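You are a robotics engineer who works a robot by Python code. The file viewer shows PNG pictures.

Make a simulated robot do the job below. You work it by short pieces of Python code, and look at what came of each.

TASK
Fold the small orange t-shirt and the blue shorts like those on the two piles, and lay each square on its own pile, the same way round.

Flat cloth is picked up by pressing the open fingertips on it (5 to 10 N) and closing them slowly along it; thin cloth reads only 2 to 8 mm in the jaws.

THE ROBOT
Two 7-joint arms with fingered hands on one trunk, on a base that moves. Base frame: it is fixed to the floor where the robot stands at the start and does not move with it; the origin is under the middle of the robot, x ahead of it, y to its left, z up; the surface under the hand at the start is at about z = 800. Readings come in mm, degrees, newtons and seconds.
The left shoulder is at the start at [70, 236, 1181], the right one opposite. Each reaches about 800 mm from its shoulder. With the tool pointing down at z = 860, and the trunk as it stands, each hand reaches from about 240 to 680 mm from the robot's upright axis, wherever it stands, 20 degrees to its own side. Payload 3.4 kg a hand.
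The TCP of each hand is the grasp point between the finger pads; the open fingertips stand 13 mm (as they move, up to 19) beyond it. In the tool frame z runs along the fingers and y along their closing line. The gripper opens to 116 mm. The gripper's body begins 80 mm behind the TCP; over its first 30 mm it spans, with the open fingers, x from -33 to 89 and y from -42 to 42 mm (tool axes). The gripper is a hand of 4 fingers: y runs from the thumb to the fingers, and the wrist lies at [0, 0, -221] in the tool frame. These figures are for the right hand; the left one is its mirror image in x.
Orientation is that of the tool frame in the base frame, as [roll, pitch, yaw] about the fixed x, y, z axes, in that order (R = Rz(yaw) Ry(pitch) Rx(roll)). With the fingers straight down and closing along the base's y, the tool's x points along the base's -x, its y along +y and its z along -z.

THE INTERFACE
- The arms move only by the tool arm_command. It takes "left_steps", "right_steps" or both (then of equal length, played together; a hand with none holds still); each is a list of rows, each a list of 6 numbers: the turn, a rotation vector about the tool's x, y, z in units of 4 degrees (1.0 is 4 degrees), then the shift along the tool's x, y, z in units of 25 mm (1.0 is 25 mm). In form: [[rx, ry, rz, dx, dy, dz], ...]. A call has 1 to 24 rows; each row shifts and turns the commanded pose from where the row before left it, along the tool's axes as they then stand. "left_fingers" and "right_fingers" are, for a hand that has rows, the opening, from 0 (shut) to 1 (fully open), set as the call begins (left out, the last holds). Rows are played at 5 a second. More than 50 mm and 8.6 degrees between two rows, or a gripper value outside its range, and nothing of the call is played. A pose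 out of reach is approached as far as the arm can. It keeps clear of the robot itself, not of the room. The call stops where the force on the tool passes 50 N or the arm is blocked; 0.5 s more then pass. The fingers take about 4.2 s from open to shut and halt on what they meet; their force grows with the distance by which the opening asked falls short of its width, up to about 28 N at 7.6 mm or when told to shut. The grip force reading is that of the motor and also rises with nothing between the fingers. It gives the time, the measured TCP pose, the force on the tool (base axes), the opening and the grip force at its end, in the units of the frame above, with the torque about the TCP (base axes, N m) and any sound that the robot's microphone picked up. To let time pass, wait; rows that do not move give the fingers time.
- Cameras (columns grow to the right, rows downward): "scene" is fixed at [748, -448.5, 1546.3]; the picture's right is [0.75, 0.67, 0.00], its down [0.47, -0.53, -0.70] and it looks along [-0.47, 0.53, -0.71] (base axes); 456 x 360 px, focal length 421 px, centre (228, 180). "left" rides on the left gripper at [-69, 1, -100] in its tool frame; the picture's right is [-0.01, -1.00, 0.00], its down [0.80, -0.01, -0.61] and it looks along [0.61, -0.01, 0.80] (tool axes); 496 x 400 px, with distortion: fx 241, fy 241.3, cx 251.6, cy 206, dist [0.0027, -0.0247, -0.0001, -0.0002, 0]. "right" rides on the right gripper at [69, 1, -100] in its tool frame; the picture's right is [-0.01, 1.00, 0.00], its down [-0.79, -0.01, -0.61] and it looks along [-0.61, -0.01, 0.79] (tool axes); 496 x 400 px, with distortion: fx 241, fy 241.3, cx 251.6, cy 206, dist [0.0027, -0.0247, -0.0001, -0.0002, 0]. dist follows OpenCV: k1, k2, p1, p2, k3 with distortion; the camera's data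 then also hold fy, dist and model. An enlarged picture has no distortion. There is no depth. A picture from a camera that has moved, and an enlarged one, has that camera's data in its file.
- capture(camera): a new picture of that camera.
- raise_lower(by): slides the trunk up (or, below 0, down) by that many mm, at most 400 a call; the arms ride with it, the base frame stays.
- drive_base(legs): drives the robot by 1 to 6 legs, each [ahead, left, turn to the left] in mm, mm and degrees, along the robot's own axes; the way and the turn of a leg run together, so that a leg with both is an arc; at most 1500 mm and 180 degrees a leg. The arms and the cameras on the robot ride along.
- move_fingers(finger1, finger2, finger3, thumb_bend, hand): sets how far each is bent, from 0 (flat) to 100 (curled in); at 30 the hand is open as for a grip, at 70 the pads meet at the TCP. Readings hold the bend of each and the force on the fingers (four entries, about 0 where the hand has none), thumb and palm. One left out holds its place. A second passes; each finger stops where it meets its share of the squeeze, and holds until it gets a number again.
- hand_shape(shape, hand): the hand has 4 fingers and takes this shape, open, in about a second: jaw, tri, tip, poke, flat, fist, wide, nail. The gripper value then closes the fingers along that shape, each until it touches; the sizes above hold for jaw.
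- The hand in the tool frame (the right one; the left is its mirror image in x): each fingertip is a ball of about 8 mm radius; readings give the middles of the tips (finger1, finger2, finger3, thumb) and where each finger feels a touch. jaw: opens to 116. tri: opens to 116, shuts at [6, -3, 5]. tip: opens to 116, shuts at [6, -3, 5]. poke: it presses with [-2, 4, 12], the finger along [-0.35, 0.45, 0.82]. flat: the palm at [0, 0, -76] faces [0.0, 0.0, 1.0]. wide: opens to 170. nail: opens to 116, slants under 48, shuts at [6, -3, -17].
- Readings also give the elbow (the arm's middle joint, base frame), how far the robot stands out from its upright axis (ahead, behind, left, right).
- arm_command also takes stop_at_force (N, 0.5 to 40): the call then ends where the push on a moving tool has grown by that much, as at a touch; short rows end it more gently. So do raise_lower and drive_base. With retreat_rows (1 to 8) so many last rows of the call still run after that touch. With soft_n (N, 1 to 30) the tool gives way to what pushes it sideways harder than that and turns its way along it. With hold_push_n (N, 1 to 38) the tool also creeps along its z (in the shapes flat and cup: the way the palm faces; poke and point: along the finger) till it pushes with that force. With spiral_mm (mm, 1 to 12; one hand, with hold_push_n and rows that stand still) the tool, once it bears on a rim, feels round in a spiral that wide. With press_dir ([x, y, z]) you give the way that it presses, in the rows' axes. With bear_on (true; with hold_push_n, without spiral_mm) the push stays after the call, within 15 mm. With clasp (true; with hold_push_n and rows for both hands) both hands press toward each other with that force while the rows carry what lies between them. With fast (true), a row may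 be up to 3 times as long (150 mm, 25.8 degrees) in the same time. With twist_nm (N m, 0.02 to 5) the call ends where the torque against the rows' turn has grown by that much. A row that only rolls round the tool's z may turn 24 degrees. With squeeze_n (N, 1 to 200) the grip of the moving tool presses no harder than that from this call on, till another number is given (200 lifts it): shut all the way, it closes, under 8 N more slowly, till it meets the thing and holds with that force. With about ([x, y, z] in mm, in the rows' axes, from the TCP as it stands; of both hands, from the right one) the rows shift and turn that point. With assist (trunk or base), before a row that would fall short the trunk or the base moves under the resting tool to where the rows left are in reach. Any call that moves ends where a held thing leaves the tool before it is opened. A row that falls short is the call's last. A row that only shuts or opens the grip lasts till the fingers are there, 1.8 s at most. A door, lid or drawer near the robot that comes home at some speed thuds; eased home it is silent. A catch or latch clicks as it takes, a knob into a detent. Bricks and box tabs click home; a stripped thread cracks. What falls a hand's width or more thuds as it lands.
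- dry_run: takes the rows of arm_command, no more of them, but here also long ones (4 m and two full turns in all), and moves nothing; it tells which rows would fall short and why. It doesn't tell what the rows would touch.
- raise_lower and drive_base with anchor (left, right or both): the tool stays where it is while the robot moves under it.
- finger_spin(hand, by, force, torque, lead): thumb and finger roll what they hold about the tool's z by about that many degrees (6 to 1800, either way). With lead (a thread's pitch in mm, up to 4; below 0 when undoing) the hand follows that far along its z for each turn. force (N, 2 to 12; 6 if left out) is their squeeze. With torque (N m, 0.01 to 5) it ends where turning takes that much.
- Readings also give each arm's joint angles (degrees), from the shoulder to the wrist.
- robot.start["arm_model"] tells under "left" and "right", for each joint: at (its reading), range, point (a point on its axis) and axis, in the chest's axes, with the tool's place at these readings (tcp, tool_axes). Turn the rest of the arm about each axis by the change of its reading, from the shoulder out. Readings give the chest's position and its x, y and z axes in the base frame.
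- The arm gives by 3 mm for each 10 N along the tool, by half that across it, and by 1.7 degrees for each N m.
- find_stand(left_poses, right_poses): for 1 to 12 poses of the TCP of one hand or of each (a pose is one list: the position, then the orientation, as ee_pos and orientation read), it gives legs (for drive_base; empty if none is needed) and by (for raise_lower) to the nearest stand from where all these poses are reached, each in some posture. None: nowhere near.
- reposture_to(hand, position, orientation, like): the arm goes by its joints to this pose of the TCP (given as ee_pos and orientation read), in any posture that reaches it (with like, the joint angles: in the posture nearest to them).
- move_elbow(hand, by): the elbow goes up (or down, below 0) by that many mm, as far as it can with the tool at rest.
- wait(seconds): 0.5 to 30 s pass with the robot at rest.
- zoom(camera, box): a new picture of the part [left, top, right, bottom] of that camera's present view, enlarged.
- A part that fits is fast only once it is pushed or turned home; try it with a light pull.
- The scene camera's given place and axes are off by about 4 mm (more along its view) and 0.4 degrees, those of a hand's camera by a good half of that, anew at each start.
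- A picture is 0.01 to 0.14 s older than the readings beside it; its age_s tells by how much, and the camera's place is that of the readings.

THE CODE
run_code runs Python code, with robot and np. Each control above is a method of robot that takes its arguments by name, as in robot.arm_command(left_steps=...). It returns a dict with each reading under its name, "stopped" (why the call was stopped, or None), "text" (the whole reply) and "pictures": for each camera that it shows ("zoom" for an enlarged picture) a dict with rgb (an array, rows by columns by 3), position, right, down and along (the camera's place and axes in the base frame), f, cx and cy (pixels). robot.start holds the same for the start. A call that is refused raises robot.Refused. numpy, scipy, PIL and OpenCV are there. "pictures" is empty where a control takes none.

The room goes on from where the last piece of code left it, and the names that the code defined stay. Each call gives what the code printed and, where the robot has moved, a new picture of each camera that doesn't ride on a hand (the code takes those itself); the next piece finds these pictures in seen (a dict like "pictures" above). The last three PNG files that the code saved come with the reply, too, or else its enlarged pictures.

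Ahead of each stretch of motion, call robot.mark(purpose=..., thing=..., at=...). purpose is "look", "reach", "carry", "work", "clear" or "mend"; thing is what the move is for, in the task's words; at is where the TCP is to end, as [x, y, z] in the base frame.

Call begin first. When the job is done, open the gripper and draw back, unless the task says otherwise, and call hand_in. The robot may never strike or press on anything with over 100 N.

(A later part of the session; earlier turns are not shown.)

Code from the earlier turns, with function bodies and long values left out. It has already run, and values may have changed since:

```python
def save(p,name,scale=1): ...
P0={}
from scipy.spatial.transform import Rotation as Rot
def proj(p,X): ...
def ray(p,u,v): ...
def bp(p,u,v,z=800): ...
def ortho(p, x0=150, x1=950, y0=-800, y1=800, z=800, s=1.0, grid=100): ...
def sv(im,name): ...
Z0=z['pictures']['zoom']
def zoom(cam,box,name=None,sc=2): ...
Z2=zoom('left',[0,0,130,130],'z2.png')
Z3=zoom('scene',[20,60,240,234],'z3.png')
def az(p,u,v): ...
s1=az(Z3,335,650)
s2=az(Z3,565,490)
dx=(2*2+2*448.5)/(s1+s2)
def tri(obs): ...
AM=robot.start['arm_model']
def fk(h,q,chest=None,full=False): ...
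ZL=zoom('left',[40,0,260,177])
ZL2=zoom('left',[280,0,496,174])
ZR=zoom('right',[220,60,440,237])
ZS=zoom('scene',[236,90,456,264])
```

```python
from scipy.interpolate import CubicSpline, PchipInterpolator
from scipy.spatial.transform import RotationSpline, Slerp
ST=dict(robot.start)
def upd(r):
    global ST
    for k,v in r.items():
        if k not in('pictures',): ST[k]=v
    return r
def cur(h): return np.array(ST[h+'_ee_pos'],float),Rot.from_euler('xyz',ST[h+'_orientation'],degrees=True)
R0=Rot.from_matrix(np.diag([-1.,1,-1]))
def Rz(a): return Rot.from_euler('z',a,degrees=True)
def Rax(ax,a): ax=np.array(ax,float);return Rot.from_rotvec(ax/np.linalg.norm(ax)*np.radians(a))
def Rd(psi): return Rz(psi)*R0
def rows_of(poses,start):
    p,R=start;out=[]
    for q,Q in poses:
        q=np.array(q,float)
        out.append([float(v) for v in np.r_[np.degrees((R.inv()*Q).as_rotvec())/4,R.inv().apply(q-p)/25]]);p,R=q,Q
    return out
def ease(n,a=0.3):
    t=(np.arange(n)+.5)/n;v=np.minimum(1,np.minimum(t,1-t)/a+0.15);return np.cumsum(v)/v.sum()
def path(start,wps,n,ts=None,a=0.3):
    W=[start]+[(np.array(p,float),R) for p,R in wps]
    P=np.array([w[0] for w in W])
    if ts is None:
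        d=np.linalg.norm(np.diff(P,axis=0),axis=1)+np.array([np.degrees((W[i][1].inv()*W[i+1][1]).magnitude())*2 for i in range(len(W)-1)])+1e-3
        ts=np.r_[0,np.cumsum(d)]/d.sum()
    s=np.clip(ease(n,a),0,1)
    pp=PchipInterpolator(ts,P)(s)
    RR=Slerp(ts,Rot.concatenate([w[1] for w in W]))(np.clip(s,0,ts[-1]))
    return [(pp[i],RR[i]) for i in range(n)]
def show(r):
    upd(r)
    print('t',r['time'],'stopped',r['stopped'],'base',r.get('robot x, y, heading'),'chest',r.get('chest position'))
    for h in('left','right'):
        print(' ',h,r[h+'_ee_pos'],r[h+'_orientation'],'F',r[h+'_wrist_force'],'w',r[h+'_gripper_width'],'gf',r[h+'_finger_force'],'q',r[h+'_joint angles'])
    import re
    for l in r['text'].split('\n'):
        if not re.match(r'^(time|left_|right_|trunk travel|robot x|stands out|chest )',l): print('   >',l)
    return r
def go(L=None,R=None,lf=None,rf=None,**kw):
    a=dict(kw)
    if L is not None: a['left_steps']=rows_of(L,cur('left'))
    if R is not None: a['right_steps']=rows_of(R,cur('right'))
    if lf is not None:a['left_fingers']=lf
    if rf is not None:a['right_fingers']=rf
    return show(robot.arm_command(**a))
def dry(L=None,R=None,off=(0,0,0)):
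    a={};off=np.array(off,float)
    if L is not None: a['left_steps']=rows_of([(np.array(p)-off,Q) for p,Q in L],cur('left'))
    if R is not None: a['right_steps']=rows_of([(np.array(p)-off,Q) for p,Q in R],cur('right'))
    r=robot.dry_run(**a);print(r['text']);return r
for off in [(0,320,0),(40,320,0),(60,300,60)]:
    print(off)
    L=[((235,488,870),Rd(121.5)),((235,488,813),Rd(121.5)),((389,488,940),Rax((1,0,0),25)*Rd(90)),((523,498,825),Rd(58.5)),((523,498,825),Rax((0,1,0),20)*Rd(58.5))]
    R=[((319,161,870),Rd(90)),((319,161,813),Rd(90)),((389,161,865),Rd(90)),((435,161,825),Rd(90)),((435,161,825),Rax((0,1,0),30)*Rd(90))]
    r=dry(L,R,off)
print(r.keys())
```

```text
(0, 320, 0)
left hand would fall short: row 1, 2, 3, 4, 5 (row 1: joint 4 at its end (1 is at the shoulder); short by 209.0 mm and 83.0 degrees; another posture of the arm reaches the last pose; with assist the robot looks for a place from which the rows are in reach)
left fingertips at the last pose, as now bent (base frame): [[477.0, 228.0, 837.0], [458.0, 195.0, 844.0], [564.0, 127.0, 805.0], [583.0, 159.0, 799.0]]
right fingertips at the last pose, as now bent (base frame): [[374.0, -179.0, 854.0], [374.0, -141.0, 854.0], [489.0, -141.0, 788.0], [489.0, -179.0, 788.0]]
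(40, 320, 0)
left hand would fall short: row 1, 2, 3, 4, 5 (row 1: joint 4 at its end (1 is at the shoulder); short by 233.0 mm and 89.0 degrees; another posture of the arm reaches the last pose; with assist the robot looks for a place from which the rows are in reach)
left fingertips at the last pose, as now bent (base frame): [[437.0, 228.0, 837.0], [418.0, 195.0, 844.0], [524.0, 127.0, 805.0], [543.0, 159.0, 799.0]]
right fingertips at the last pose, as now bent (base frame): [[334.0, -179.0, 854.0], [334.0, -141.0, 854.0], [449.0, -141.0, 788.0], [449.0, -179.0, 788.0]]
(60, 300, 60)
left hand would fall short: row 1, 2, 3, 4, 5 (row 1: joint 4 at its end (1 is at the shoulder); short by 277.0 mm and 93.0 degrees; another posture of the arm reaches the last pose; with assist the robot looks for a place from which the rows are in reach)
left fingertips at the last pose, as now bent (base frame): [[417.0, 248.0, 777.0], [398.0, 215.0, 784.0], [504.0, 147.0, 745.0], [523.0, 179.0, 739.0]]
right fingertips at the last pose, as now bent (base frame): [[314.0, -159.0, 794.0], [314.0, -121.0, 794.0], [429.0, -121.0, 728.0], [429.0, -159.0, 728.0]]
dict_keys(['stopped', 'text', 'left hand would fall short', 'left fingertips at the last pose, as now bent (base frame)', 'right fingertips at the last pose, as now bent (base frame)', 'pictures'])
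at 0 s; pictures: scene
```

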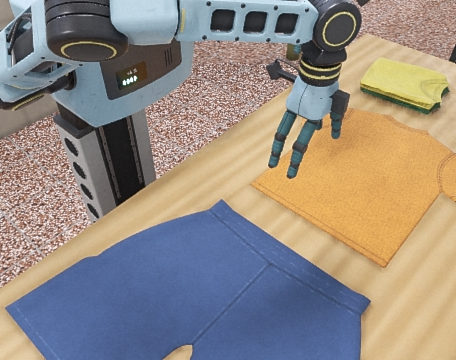

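```python
def dry(L=None,R=None,off=(0,0,0)):
    a={};off=np.array(off,float)
    if L is not None: a['left_steps']=rows_of([(np.array(p)-off,Q) for p,Q in L],cur('left'))
    if R is not None: a['right_steps']=rows_of([(np.array(p)-off,Q) for p,Q in R],cur('right'))
    r=robot.dry_run(**a);print('\n'.join(l for l in r['text'].split('\n') if 'fingertips at' not in l));return r
for q4 in(2,20,40,129,144):
    q=[0,0,0,q4,0,0,0];print(q4,np.linalg.norm(fk('left',q,full=True)[2][5]-fk('left',q,full=True)[2][1]))
for off in [(0,320,80),(0,320,120),(-40,320,0),(-60,320,0),(-50,250,0),(0,120,0),(-30,160,0)]:
    print(off)
    L=[((290,510,950),Rd(100)),((235,488,860),Rd(121.5)),((235,488,813),Rd(121.5)),((300,488,880),Rd(110)),((389,488,940),Rax((1,0,0),25)*Rd(90)),((523,498,825),Rd(58.5)),((523,498,825),Rax((0,1,0),20)*Rd(58.5))]
    R=[((350,161,950),Rd(70)),((319,161,860),Rd(90)),((319,161,813),Rd(90)),((350,161,850),Rd(90)),((389,161,865),Rd(90)),((435,161,825),Rd(90)),((435,161,825),Rax((0,1,0),30)*Rd(90))]
    r=dry(L,R,off)
```

```text
2 577.905194251349
20 578.1933144713871
40 561.8722032383628
129 301.2939285662767
144 234.4889048125528
(0, 320, 80)
left hand would fall short: row 1, 2, 3, 4, 5, 6, 7 (row 1: joint 4 at its end (1 is at the shoulder); short by 141.0 mm and 50.0 degrees; another posture of the arm reaches the last pose; with assist the robot looks for a place from which the rows are in reach)
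(0, 320, 120)
left hand would fall short: row 1, 2, 3, 4, 5, 6, 7 (row 1: joint 4 at its end (1 is at the shoulder); short by 167.0 mm and 53.0 degrees; the last pose is in reach with the trunk moved by -50.0 mm; with assist the robot looks for a place from which the rows are in reach)
(-40, 320, 0)
every row is in reach
(-60, 320, 0)
left hand would fall short: row 7 (row 7: the arm is stretched; short by 1.0 mm and 7.0 degrees; no clear posture reaches the last pose from here; it does with the base 100.0 mm ahead and 0.0 to the left; it does with the tool turned by [-15.0, -26.0, 5.0] degrees about the base axes; with assist the robot looks for a place from which the rows are in reach)
(-50, 250, 0)
left hand would fall short: row 7 (row 7: the arm is stretched; short by 0.0 mm and 4.0 degrees; the last pose is in reach with the trunk moved by -100.0 mm; with assist the robot looks for a place from which the rows are in reach)
(0, 120, 0)
left hand would fall short: row 2 (row 2: joint 4 at its end (1 is at the shoulder); short by 12.0 mm and 2.0 degrees; another posture of the arm reaches the last pose; with assist the robot looks for a place from which the rows are in reach)
(-30, 160, 0)
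every row is in reach
at 0 s; pictures: scene
```

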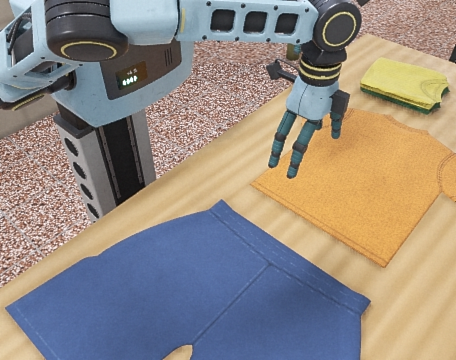

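```python
robot.mark(purpose='reach',thing='orange t-shirt',at=[235,488,813])
r=show(robot.drive_base(legs=[[-45,310,0]]))
P1={c:robot.capture(camera=c)['pictures'][c] for c in('left','right')}
save(P1['left'],'left.png',2);save(P1['right'],'right.png',2)
```

```text
t 2.4 stopped None base [-41.4, 300.6, -0.5] chest [-41.2, 298.6, 1180.4]
  left [270.2, 639.4, 1103.4] [179.9, -0.3, 179.4] F [0.0, 0.5, -0.1] w 115.9 gf 0.0 q [30.7, 109.1, -6.6, 129.5, -61.0, 98.2, -54.7]
  right [438.2, 332.0, 1085.3] [179.9, 0.0, 179.3] F [0.3, -0.4, 0.0] w 115.9 gf 0.0 q [127.7, -1.7, -119.7, 69.0, -43.5, 80.7, 146.5]
at 2 s; pictures: scene, left.png, right.png
```

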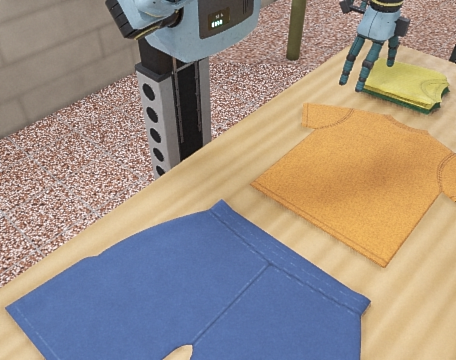

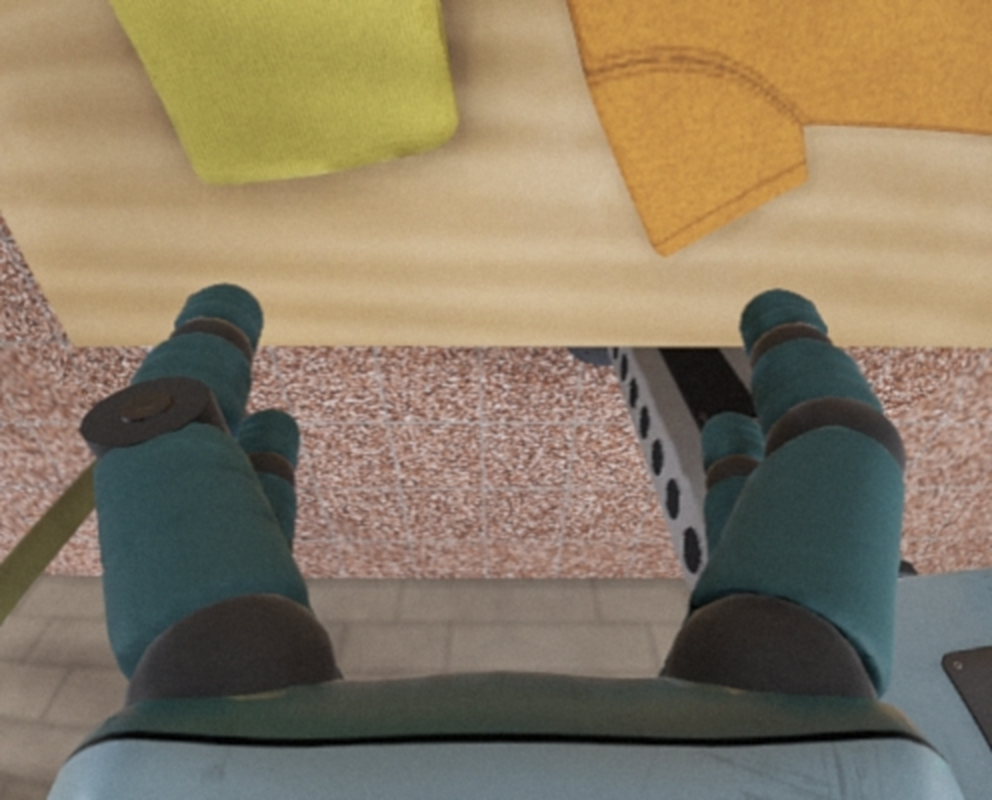

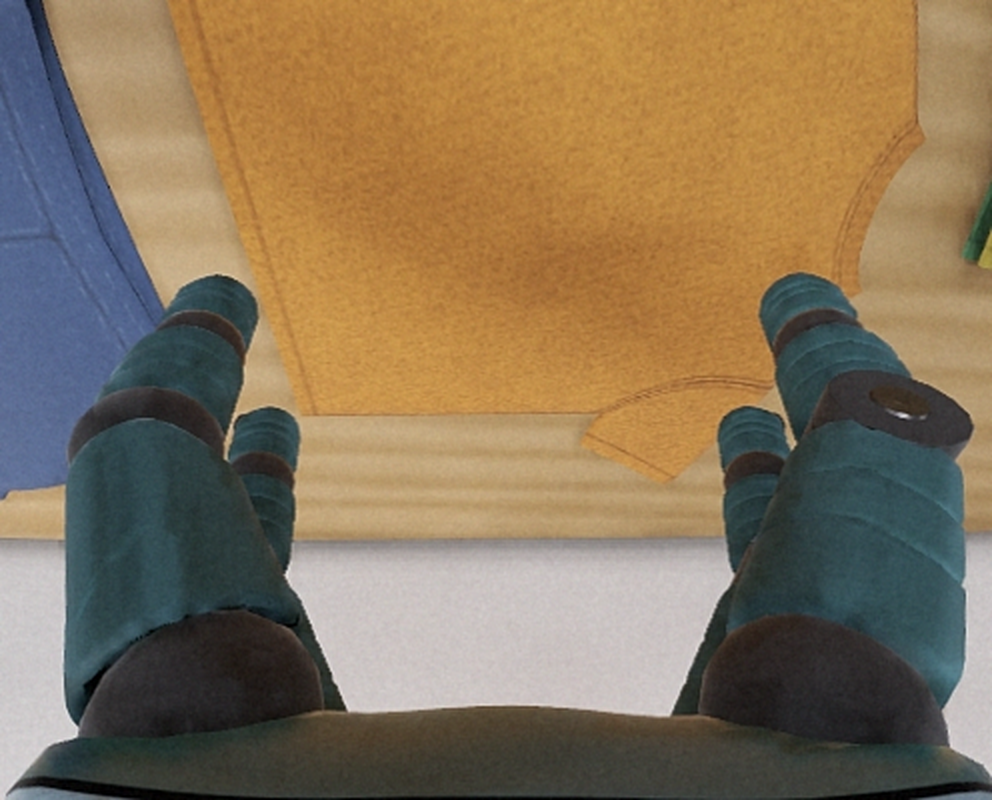

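```python
ZL3=zoom('left',[40,0,260,177]);ZL4=zoom('left',[270,0,460,153]);ZR2=zoom('right',[130,100,400,318]);ZS2=zoom('scene',[236,70,456,244])
sv(np.hstack([ortho(ZL3,180,420,640,920,z=826,s=2.5,grid=50),ortho(ZL4,180,420,380,640,s=2.5,grid=50)]),'z1.png')
sv(ortho(ZR2,520,820,80,640,s=2,grid=50),'z2.png')
sv(ortho(ZS2,170,750,80,680,s=1.8,grid=50),'z3.png')
print(tri([(P1['left'],665/2,256/2),(P0['left'],323/2,298/2)]))
print(tri([(P1['left'],803/2,125/2),(P0['left'],408/2,182/2)]))
```

```text
(array([198.5, 504.8, 803.7]), [array([-0. , -0.8]), array([0.1, 0.7])])
(array([293.8, 420. , 798.3]), [array([ 0. , -0.2]), array([0. , 0.2])])
at 2 s; pictures: z1.png, z2.png, z3.png
```

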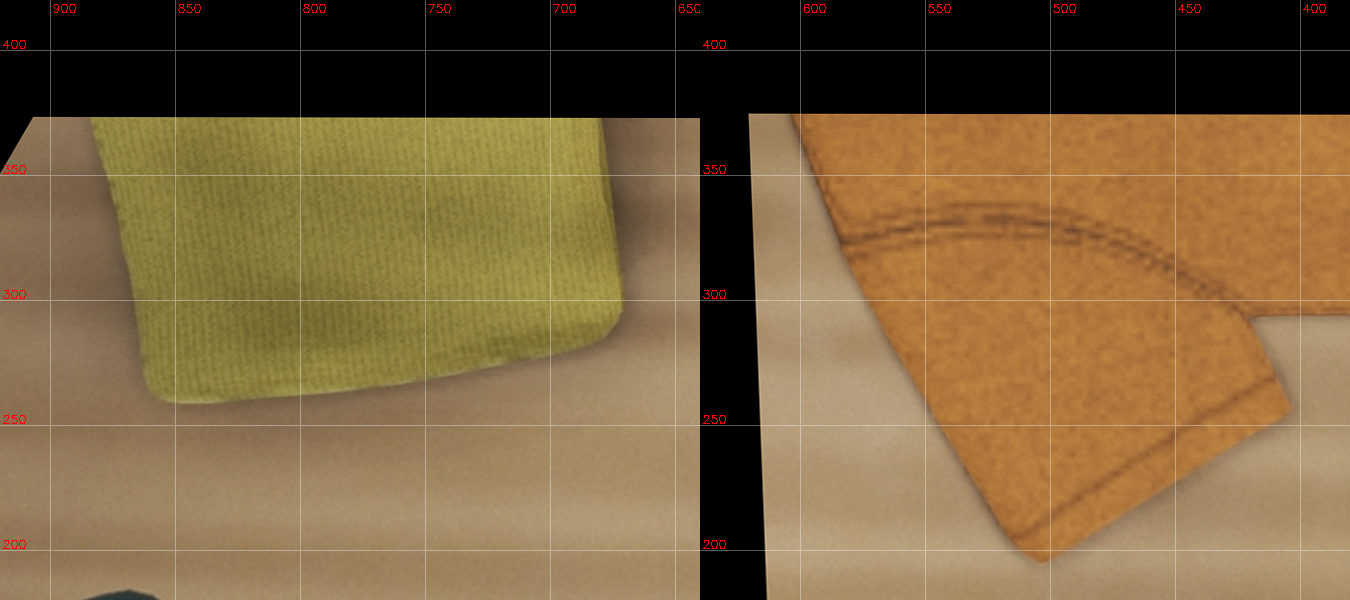

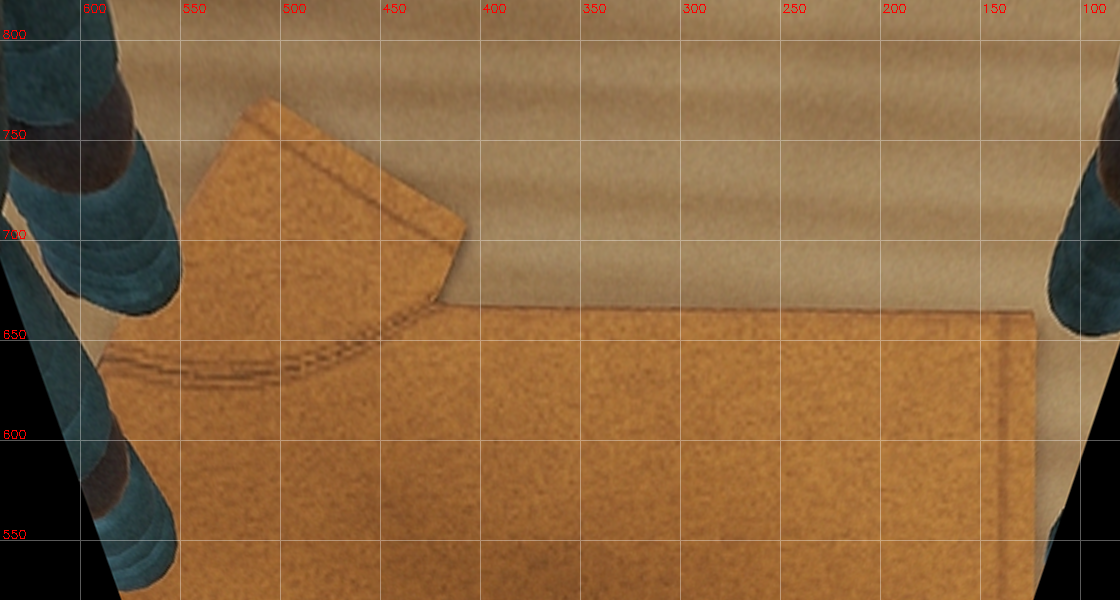

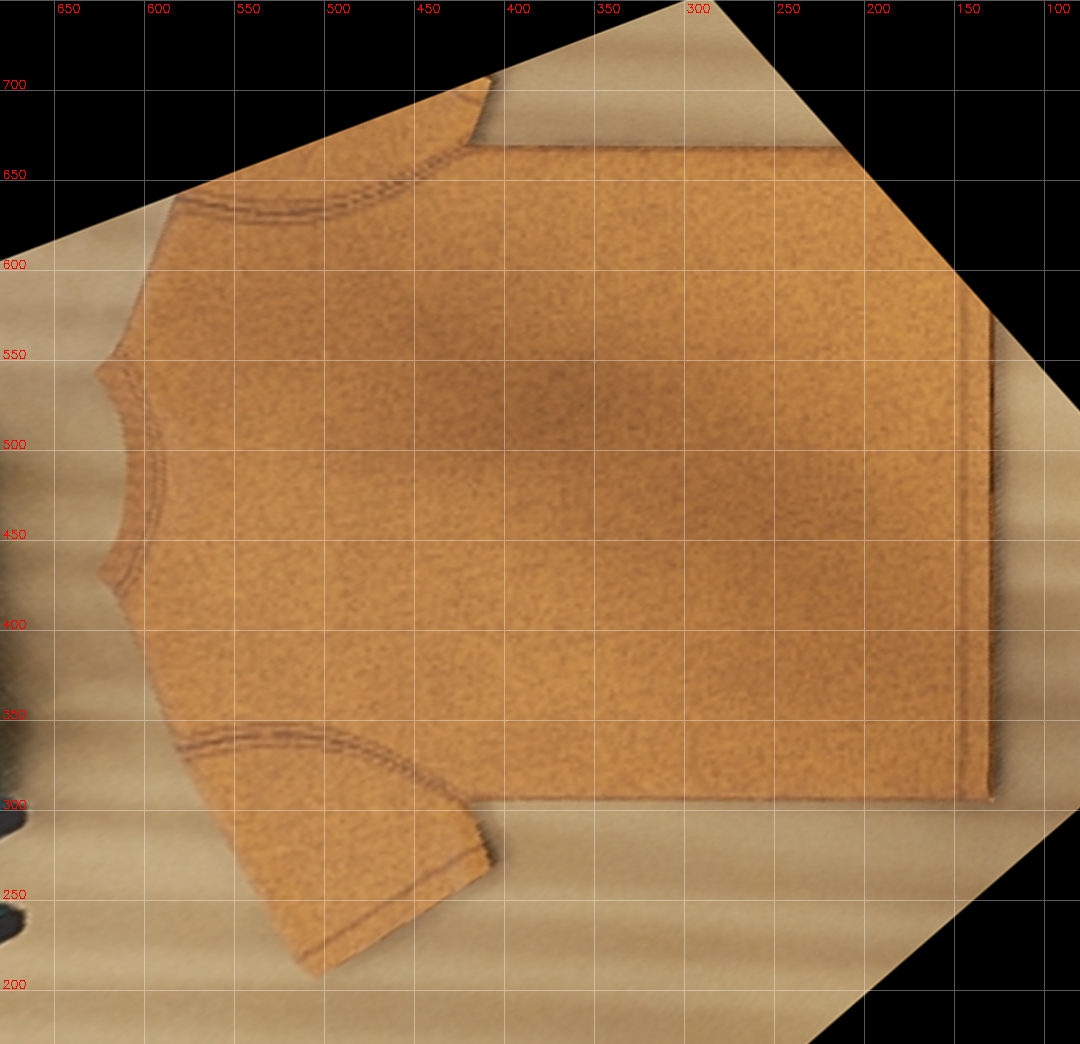

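```python
gL=np.array([233,487.]);gR=np.array([318,160.])
L=path(cur('left'),[((275,530,950),Rd(95)),((*gL,850),Rd(121.5))],17)
R=path(cur('right'),[((345,190,950),Rd(65)),((*gR,850),Rd(90))],17)
d=dry(L,R)
if 'every row' in d['text']:
    robot.mark(purpose='reach',thing='orange t-shirt',at=[233,487,813])
    r=go(L,R,lf=32/116,rf=32/116)
    def hands(sc=2):
        P={c:robot.capture(camera=c)['pictures'][c] for c in('left','right')}
        save(P['left'],'left.png',sc);save(P['right'],'right.png',sc);return P
    P2=hands()
    sv(np.hstack([ortho(P2['left'],160,340,400,560,s=3,grid=20),ortho(P2['right'],250,430,80,240,s=3,grid=20)]),'z1.png')
    print(r['left_fingertips'],r['right_fingertips'])
```

```text
every row is in reach
Traceback (most recent call last):
  File "code11", line 7, in <module>
    r=go(L,R,lf=32/116,rf=32/116)
  File "code7", line 47, in go
    return show(robot.arm_command(**a))
                ~~~~~~~~~~~~~~~~~^^^^^
Refused: row 4 steps farther than a row can; nothing moved
at 2 s; pictures: scene
```

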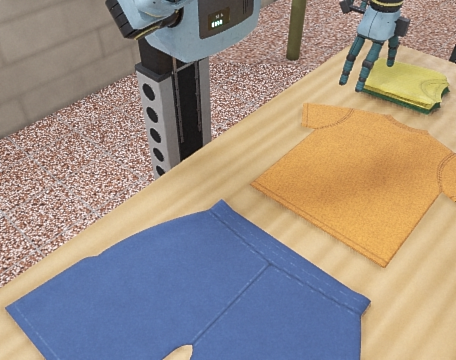

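```python
def mx(poses,start):
    a=np.array(rows_of(poses,start));return round(np.linalg.norm(a[:,:3],axis=1).max()*4,1),round(np.linalg.norm(a[:,3:],axis=1).max()*25,1)
def hands(sc=2):
    P={c:robot.capture(camera=c)['pictures'][c] for c in('left','right')}
    save(P['left'],'left.png',sc);save(P['right'],'right.png',sc);return P
L=path(cur('left'),[((265,520,940),Rd(80)),((*gL,850),Rd(121.5))],20,a=0.25)
R=path(cur('right'),[((345,190,940),Rd(60)),((*gR,850),Rd(90))],20,a=0.25)
print(mx(L,cur('left')),mx(R,cur('right')))
d=dry(L,R)
if 'every row' in d['text']:
    robot.mark(purpose='reach',thing='orange t-shirt',at=[233,487,813])
    r=go(L,R,lf=32/116,rf=32/116)
    P2=hands()
    sv(np.hstack([ortho(P2['left'],160,340,400,560,s=3,grid=20),ortho(P2['right'],250,430,80,240,s=3,grid=20)]),'z1.png')
    print(r['left_fingertips'],r['right_fingertips'])
```

```text
(np.float64(7.5), np.float64(19.4)) (np.float64(5.8), np.float64(21.3))
every row is in reach
t 7.7 stopped None base [-41.5, 301.0, -0.5] chest [-41.4, 299.6, 1181.5]
  left [233.4, 488.4, 849.5] [-179.9, -0.1, -58.4] F [-0.2, 0.0, -0.1] w 31.8 gf 0.1 q [-55.5, 136.3, 26.9, 144.0, -106.6, 48.7, 125.0]
  right [316.4, 161.3, 850.9] [-180.0, -0.3, -89.9] F [1.2, 0.0, 0.0] w 31.1 gf 0.0 q [104.2, 39.5, -126.2, 123.3, -95.8, 61.8, 81.1]
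   > left joints allow a turn about the tool's z of: [300.0, -50.0]
   > right joints allow a turn about the tool's z of: [90.0, -250.0]
[[-19.2, 24.9, 5.7], [19.3, 24.6, 4.8], [18.7, -23.5, 3.6], [-18.3, -24.3, 5.0]] [[19.5, 23.5, 5.4], [-19.5, 23.5, 5.3], [-19.2, -23.8, 4.7], [18.9, -24.0, 5.6]]
at 8 s; pictures: scene, left.png, right.png, z1.png
```

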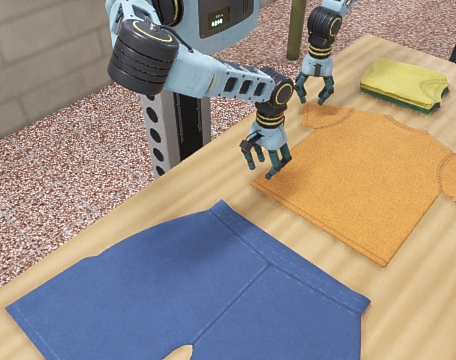

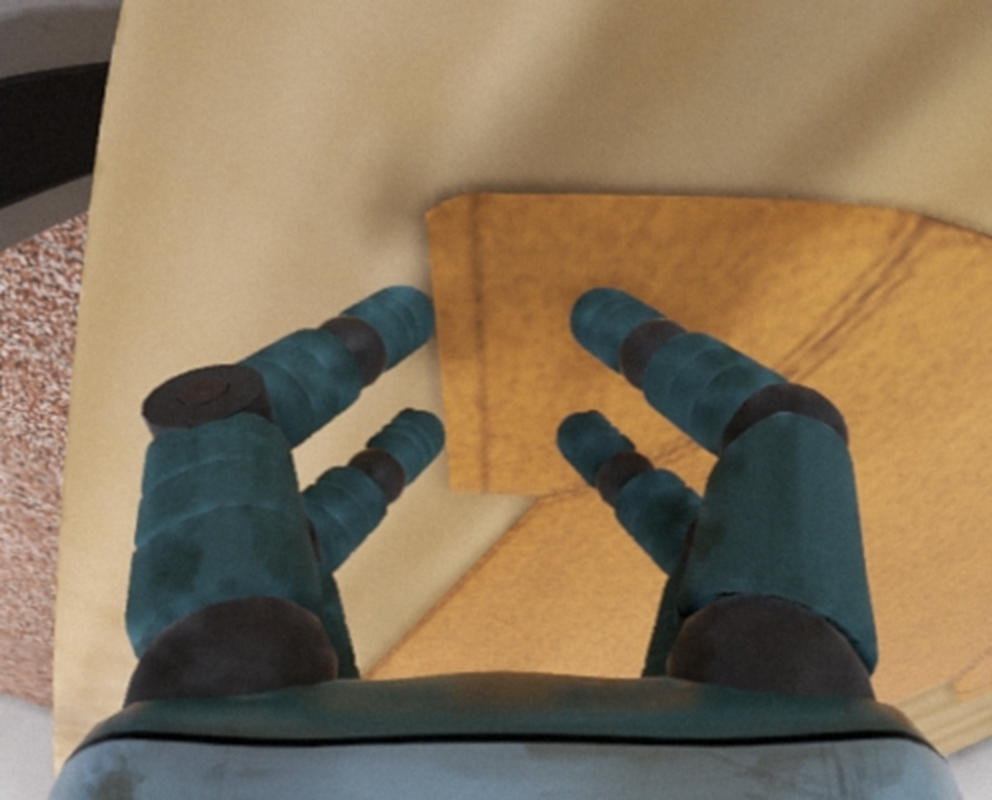

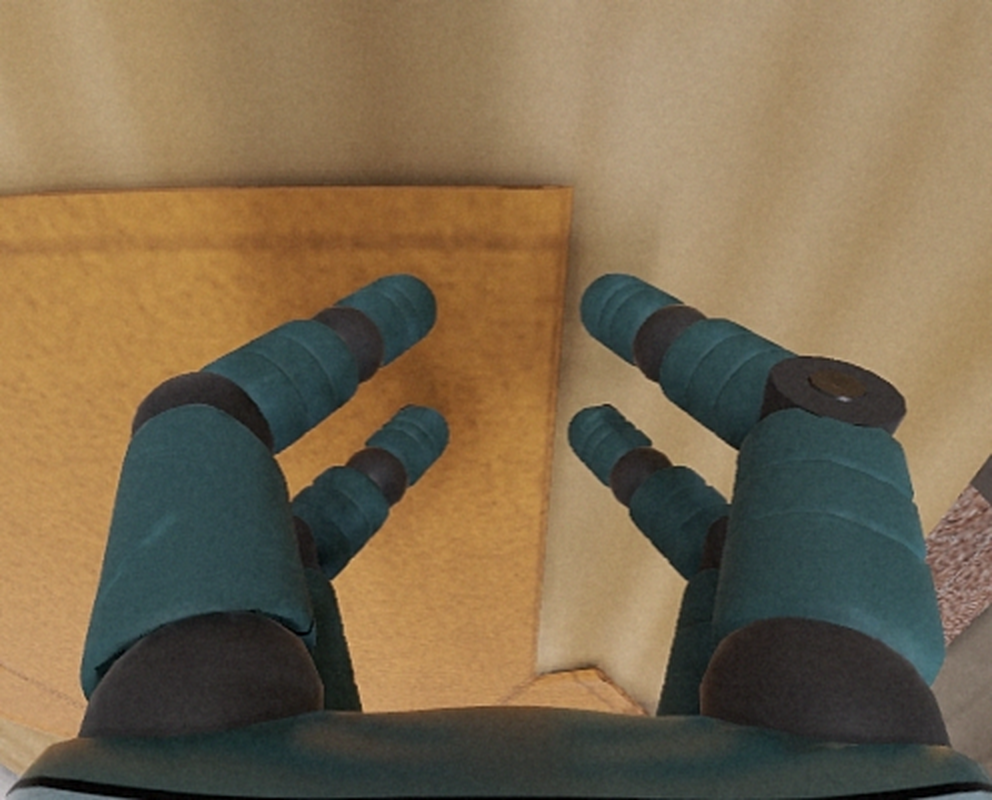

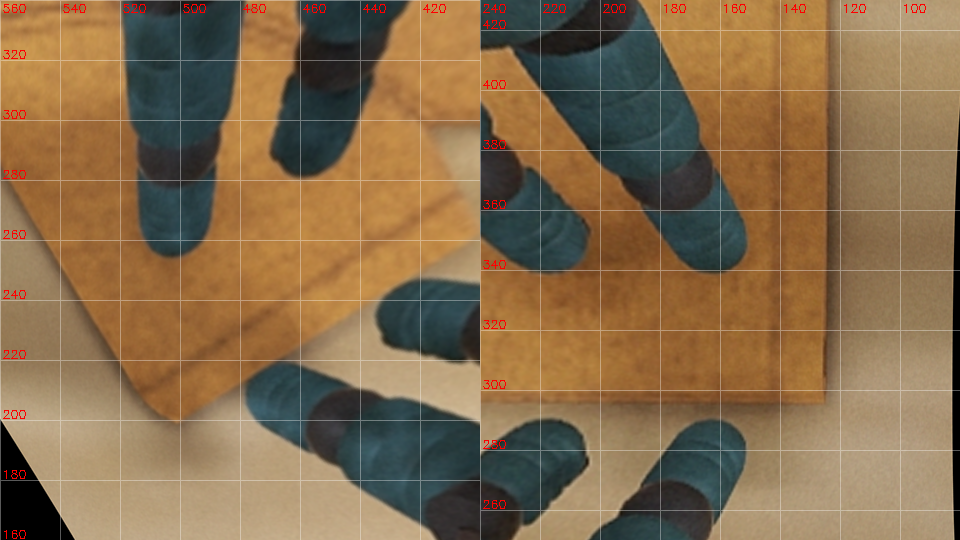

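```python
gL=np.array([235.5,485]);gR=np.array([318.5,159.])
L=path(cur('left'),[((*gL,819),Rd(121.5))],4);R=path(cur('right'),[((*gR,819),Rd(90))],4)
r=go(L,R)
Z6_=[[0]*6]
r=show(robot.arm_command(left_steps=Z6_*4,right_steps=Z6_*4,hold_push_n=7))
print(r['left_finger forces'],r['right_finger forces'],r['left_fingertips'],r['right_fingertips'])
P3=hands()
```

```text
t 9.0 stopped None base [-41.5, 301.0, -0.5] chest [-41.2, 299.5, 1180.6]
  left [234.5, 484.2, 820.2] [-179.9, -0.1, -58.4] F [0.0, -0.2, 0.2] w 31.8 gf 0.1 q [-62.9, 139.2, 27.8, 140.4, -112.9, 47.2, 129.5]
  right [318.6, 158.8, 819.0] [-179.8, 0.0, -89.9] F [0.6, 0.2, 0.1] w 31.1 gf 0.1 q [99.1, 38.9, -127.1, 120.5, -100.8, 59.5, 81.7]
   > left joints allow a turn about the tool's z of: [300.0, -40.0]
   > right joints allow a turn about the tool's z of: [90.0, -250.0]
t 10.4 stopped None base [-41.5, 301.0, -0.5] chest [-42.5, 299.8, 1180.8]
  left [234.4, 484.5, 814.5] [-179.6, -0.1, -58.3] F [-0.6, 1.2, 6.9] w 32.2 gf 0.0 q [-64.4, 139.8, 28.0, 139.6, -114.2, 47.2, 130.5]
  right [318.6, 159.5, 814.9] [-179.4, 0.0, -89.9] F [1.3, 0.8, 7.4] w 31.6 gf 0.1 q [98.5, 38.5, -127.3, 120.0, -101.8, 59.0, 82.1]
   > left joints allow a turn about the tool's z of: [300.0, -40.0]
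   > right joints allow a turn about the tool's z of: [90.0, -250.0]
[0.0, 0.0, 0.1, 0.0, 0.0, 0.0] [0.0, 0.1, 0.0, 0.1, 0.0, 0.1] [[-19.2, 24.9, 5.7], [19.3, 24.6, 4.8], [19.5, -22.6, 4.2], [-18.7, -24.3, 4.2]] [[19.5, 23.5, 5.4], [-19.5, 23.5, 5.3], [-19.2, -23.8, 4.7], [18.9, -24.0, 5.6]]
at 10 s; pictures: scene, left.png, right.png
```

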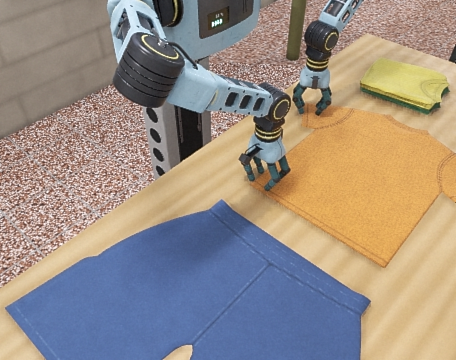

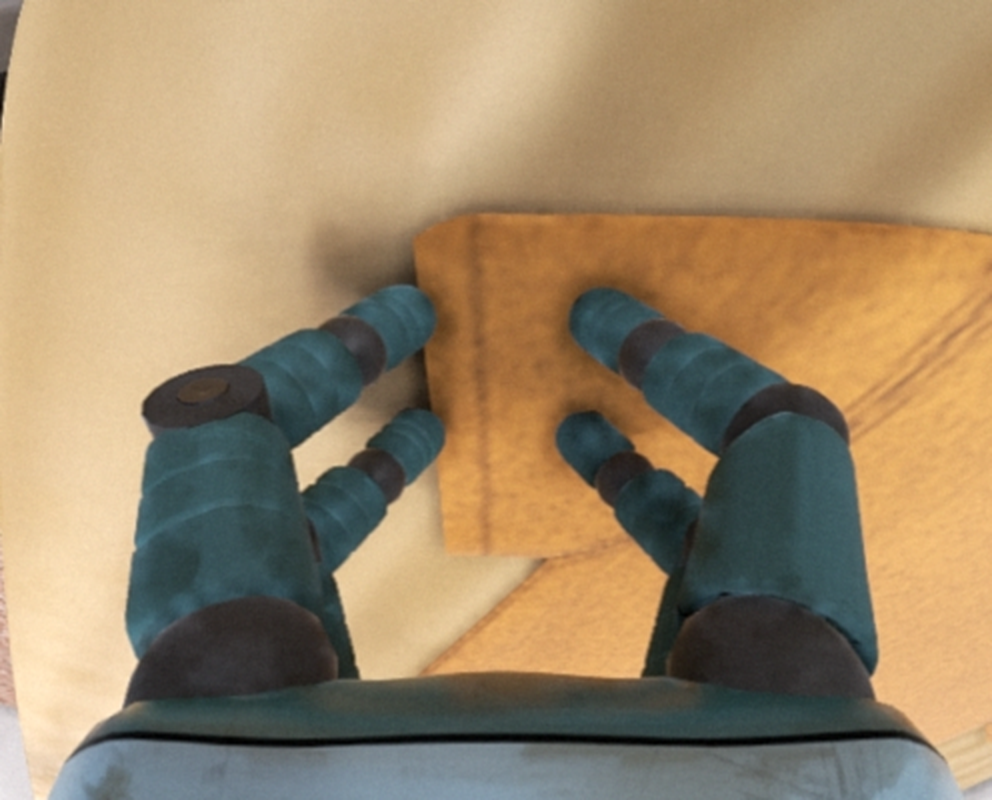

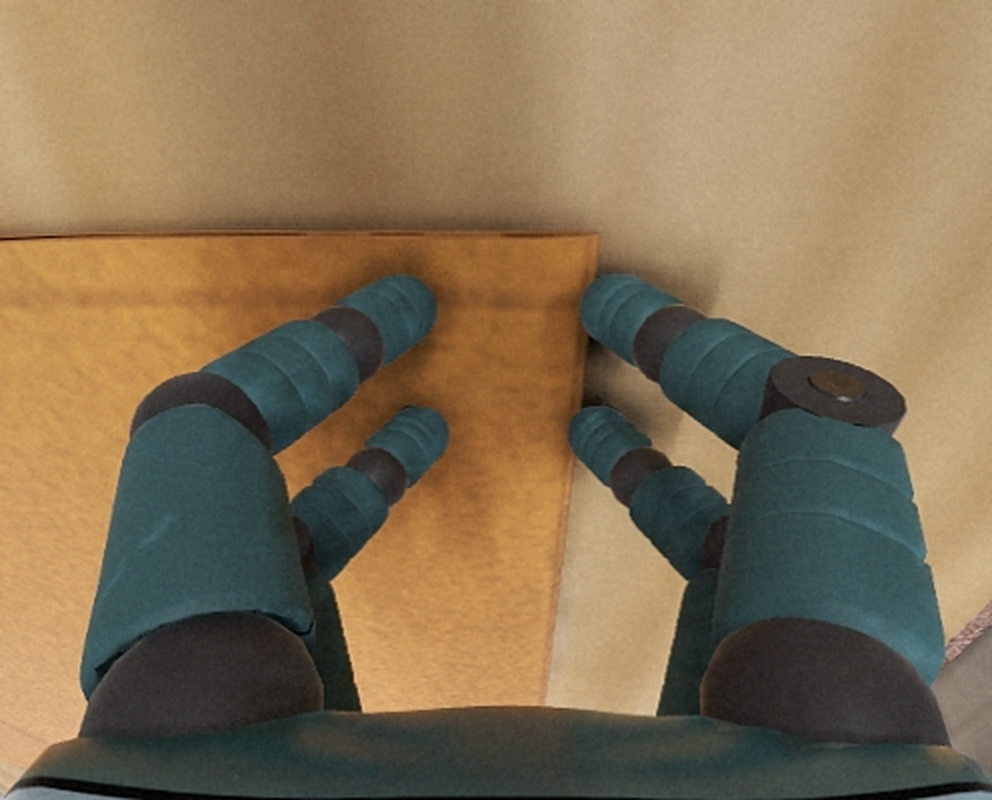

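```python
robot.mark(purpose='work',thing='orange t-shirt: pinch near side',at=[248,492,814])
rows=[[0,0,0,0,-2.3/25,0]]*6+Z6_*3
r=show(robot.arm_command(left_steps=rows,right_steps=rows,left_fingers=0,right_fingers=0,hold_push_n=7))
print(r['left_finger forces'],r['right_finger forces'],r['left_fingertips'],r['right_fingertips'])
P3=hands()
```

```text
t 12.7 stopped None base [-41.5, 300.9, -0.5] chest [-42.6, 299.5, 1180.6]
  left [246.2, 491.2, 815.7] [-179.7, -0.2, -58.5] F [-0.3, 0.1, 8.2] w 0.0 gf 27.3 q [-62.8, 138.7, 26.9, 137.9, -111.6, 46.0, 126.1]
  right [331.8, 159.3, 816.0] [-179.7, 0.2, -89.9] F [-0.2, 0.2, 5.9] w 0.0 gf 27.5 q [98.2, 38.1, -126.3, 117.1, -99.5, 59.1, 79.1]
   > left joints allow a turn about the tool's z of: [300.0, -50.0]
   > right joints allow a turn about the tool's z of: [90.0, -250.0]
[0.0, 0.0, 0.0, 0.0, 0.0, 0.0] [0.0, 0.1, 0.0, 0.0, 0.0, 0.1] [[-19.6, 6.3, 5.9], [18.9, 6.3, 6.1], [19.0, -8.0, 4.9], [-19.6, -9.4, 5.3]] [[18.9, 6.5, 5.7], [-18.9, 7.2, 6.3], [-19.9, -7.9, 4.2], [18.7, -8.7, 3.7]]
at 13 s; pictures: scene, left.png, right.png
```

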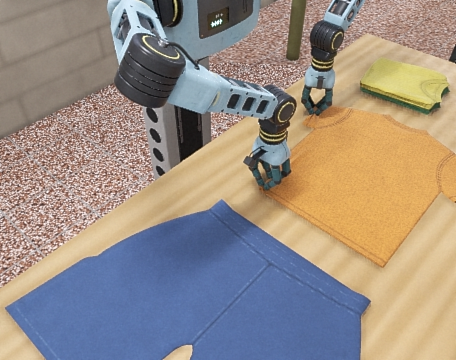

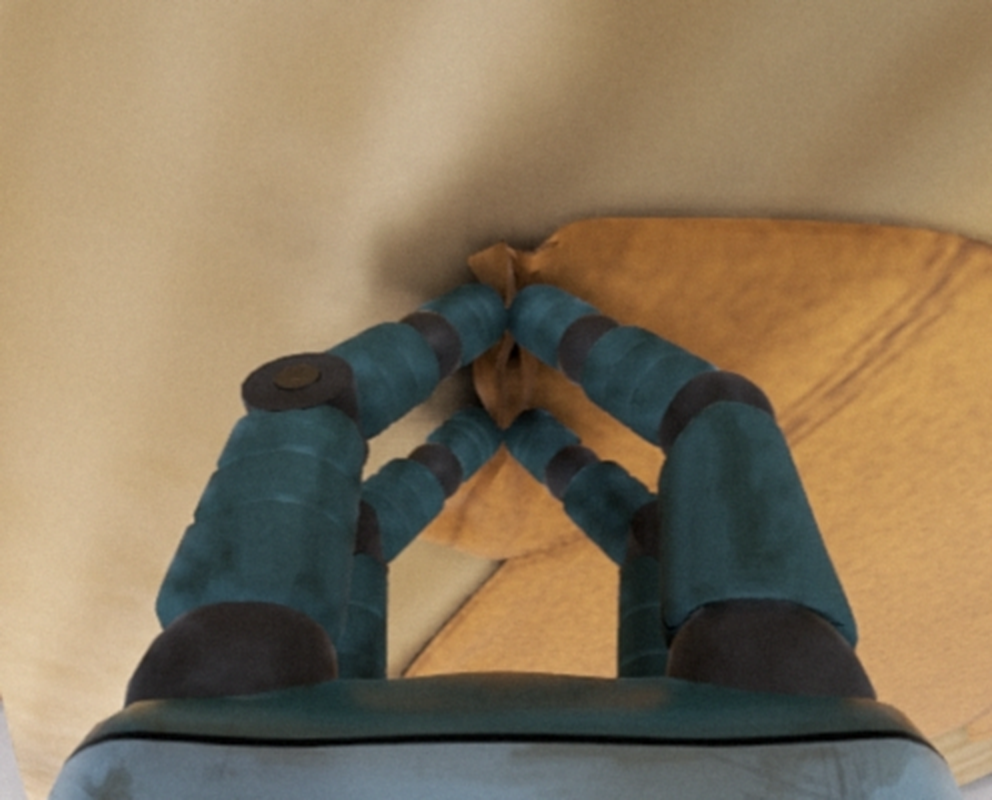

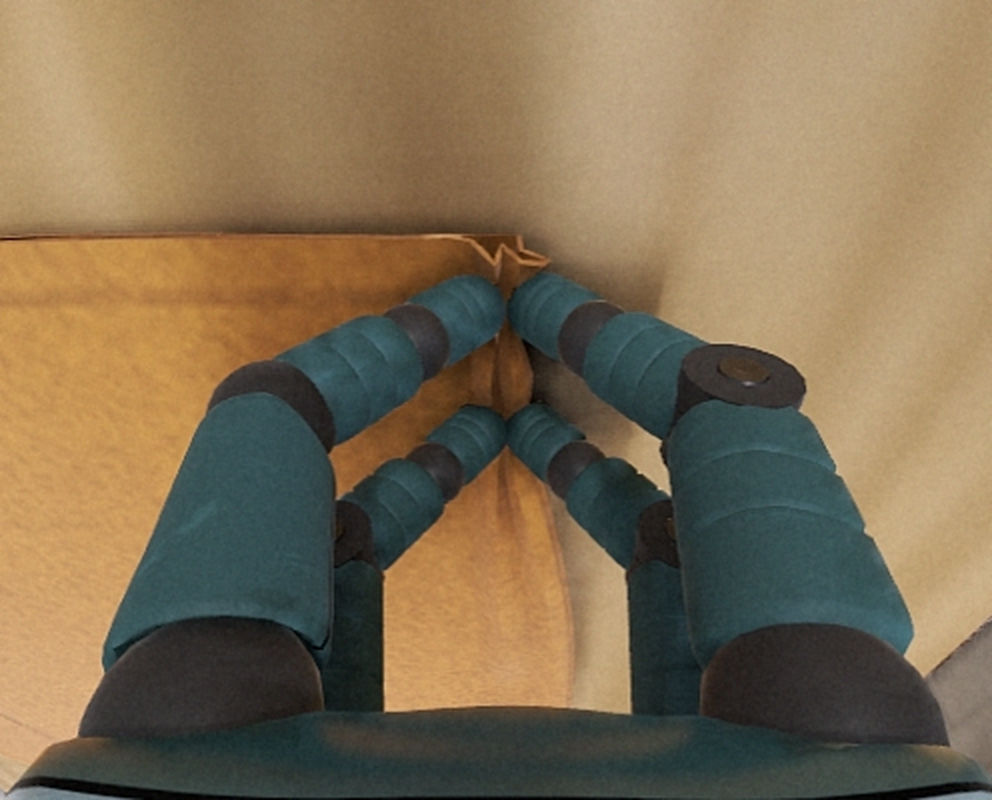

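```python
a=zoom('left',[200,95,310,183],'z1.png');b=zoom('right',[200,95,310,183],'z2.png')
c=zoom('scene',[230,80,370,200],'z3.png')
```

```text
at 13 s; pictures: z1.png, z2.png, z3.png
```

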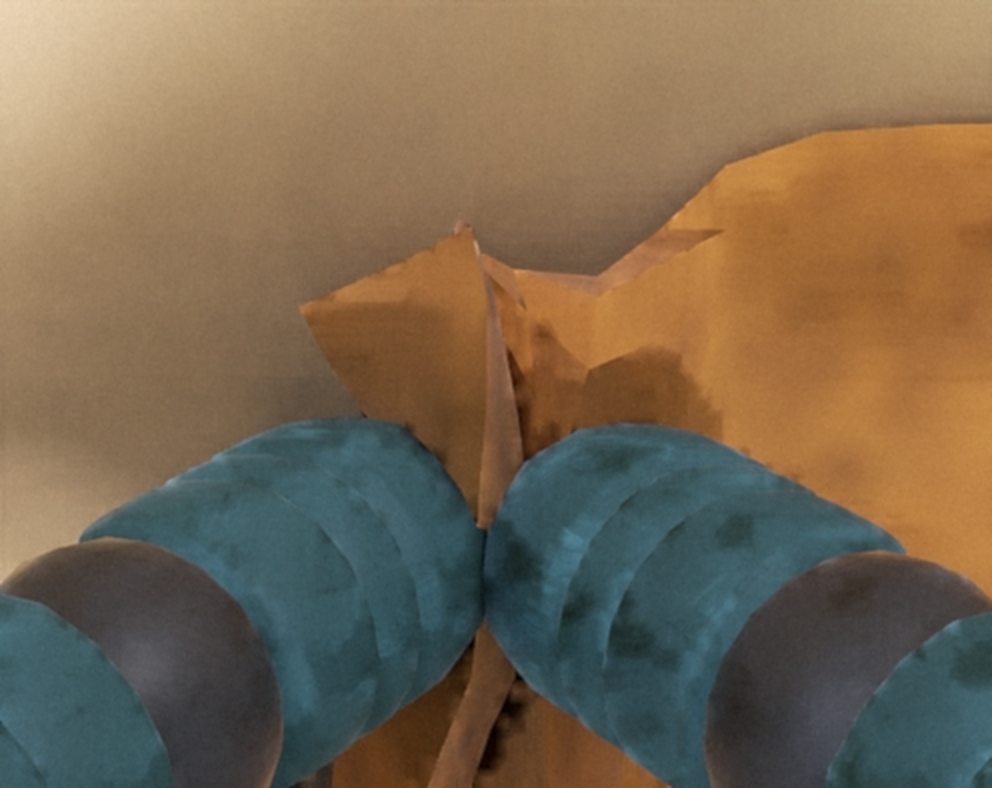

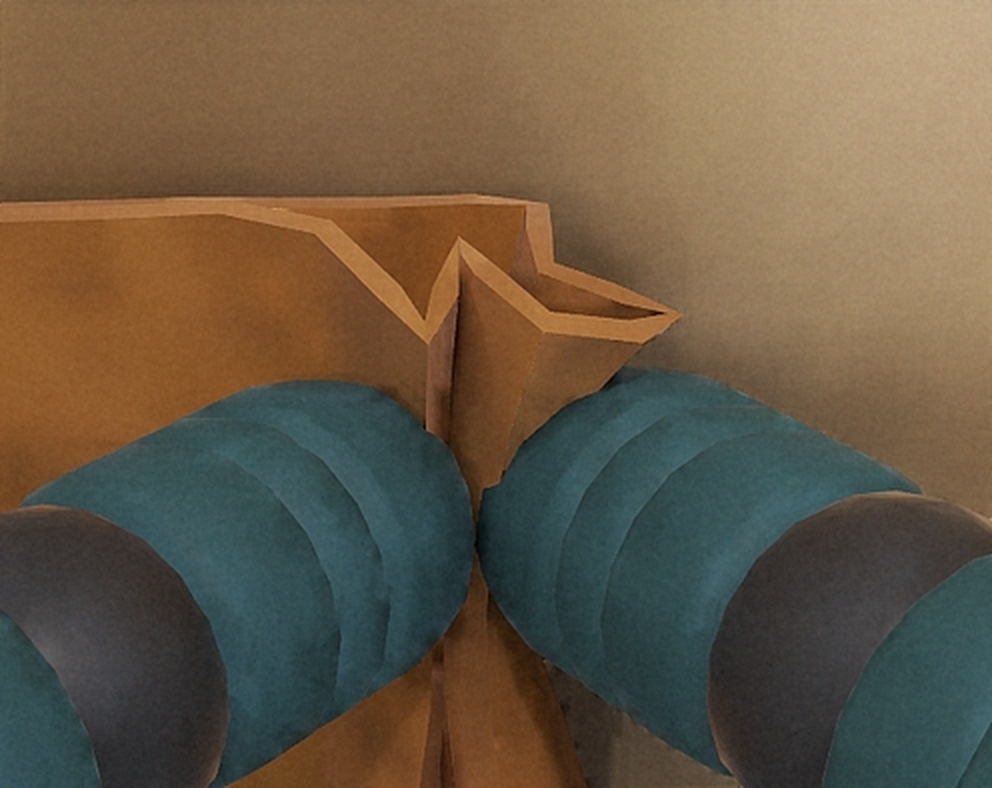

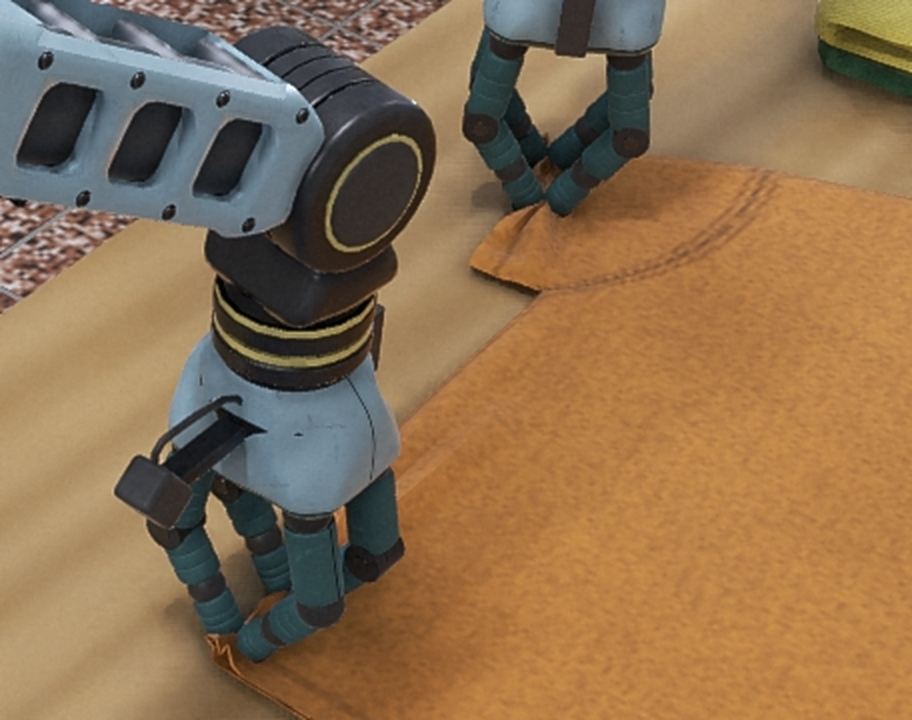

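```python
def foldpose(p0,R_0,p1,H,u,axis,edge,tau):
    p=p0+(p1-p0)*u+np.array([0,0,H*np.sin(np.pi*u)])
    th=180*u
    return p,Rax(axis,th)*Rax(edge,-(th-tau*u))*R_0
pL0=cur('left')[0];pR0=cur('right')[0]
eL=np.array([-0.5225,0.8526,0]);Y=np.array([0,1.,0])
fL=lambda u:foldpose(pL0,Rd(121.5),np.array([508,496,822.]),108,u,Y,eL,18)
fR=lambda u:foldpose(pR0,Rd(90),np.array([425,159.3,821.]),40,u,Y,Y,25)
us=ease(24)
d=dry([fL(u) for u in us],[fR(u) for u in us])
if 'every row' in d['text']:
    robot.mark(purpose='work',thing='orange t-shirt: fold near side in',at=[508,496,822])
    us=0.3*ease(8)
    r=go([fL(u) for u in us],[fR(u) for u in us])
    P3=hands();c=zoom('scene',[230,60,410,202],'z3.png')
```

```text
left hand would fall short: row 8, 9, 10, 11, 12, 14, 18, 21, 23 (row 8: joint 1, 2 at its end (1 is at the shoulder); short by 15.0 mm and 4.0 degrees; another posture of the arm reaches the last pose; with assist the robot looks for a place from which the rows are in reach)
at 13 s; pictures: scene
```

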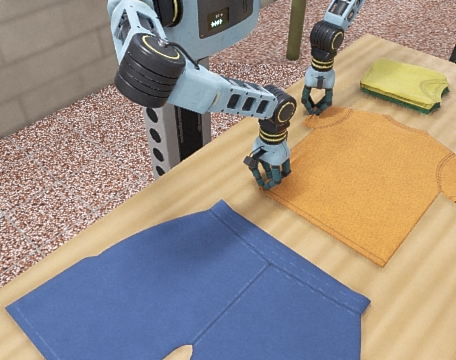

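```python
print(ST['left_elbow'],ST['right_elbow'])
us=ease(24)
for tau in(0,10,18):
  for H in (108,80):
    def fL(u):
        p,_=foldpose(pL0,Rd(121.5),np.array([508,496,822.]),H,u,Y,eL,18)
        psi=121.5-63*u
        return p,Rd(psi)*Rax((1,0,0),-tau*u)
    print(tau,H,fL(1)[1].apply([0,0,1])*100)
    d=dry([fL(u) for u in us],[fR(u) for u in us])
```

```text
[232.0, 704.0, 1256.0] [252.0, -90.0, 1196.0]
0 108 [   0.    0. -100.]
left hand would fall short: row 18, 19, 20, 21, 22, 23, 24 (row 18: joint 1, 2 at its end (1 is at the shoulder); short by 6.0 mm and 1.0 degrees; another posture of the arm reaches the last pose; with assist the robot looks for a place from which the rows are in reach)
0 80 [   0.    0. -100.]
left hand would fall short: row 18, 19, 20, 21, 22, 23 (row 18: joint 1, 2 at its end (1 is at the shoulder); short by 16.0 mm and 3.0 degrees; another posture of the arm reaches the last pose; with assist the robot looks for a place from which the rows are in reach)
10 108 [-14.8   9.1 -98.5]
left hand would fall short: row 17, 18, 19, 20, 21, 22, 23, 24 (row 17: joint 1, 2 at its end (1 is at the shoulder); short by 15.0 mm and 3.0 degrees; another posture of the arm reaches the last pose; with assist the robot looks for a place from which the rows are in reach)
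10 80 [-14.8   9.1 -98.5]
left hand would fall short: row 16, 17, 18, 19, 20, 21, 22, 23 (row 16: joint 1, 2 at its end (1 is at the shoulder); short by 8.0 mm and 2.0 degrees; another posture of the arm reaches the last pose; with assist the robot looks for a place from which the rows are in reach)
18 108 [-26.3  16.1 -95.1]
left hand would fall short: row 16, 17, 18, 19, 20, 21, 22, 23, 24 (row 16: joint 1, 2 at its end (1 is at the shoulder); short by 15.0 mm and 3.0 degrees; another posture of the arm reaches the last pose; with assist the robot looks for a place from which the rows are in reach)
18 80 [-26.3  16.1 -95.1]
left hand would fall short: row 15, 16, 17, 18, 19, 20, 21, 22, 23, 24 (row 15: joint 1, 2 at its end (1 is at the shoulder); short by 8.0 mm and 2.0 degrees; another posture of the arm reaches the last pose; with assist the robot looks for a place from which the rows are in reach)
at 13 s; pictures: scene
```

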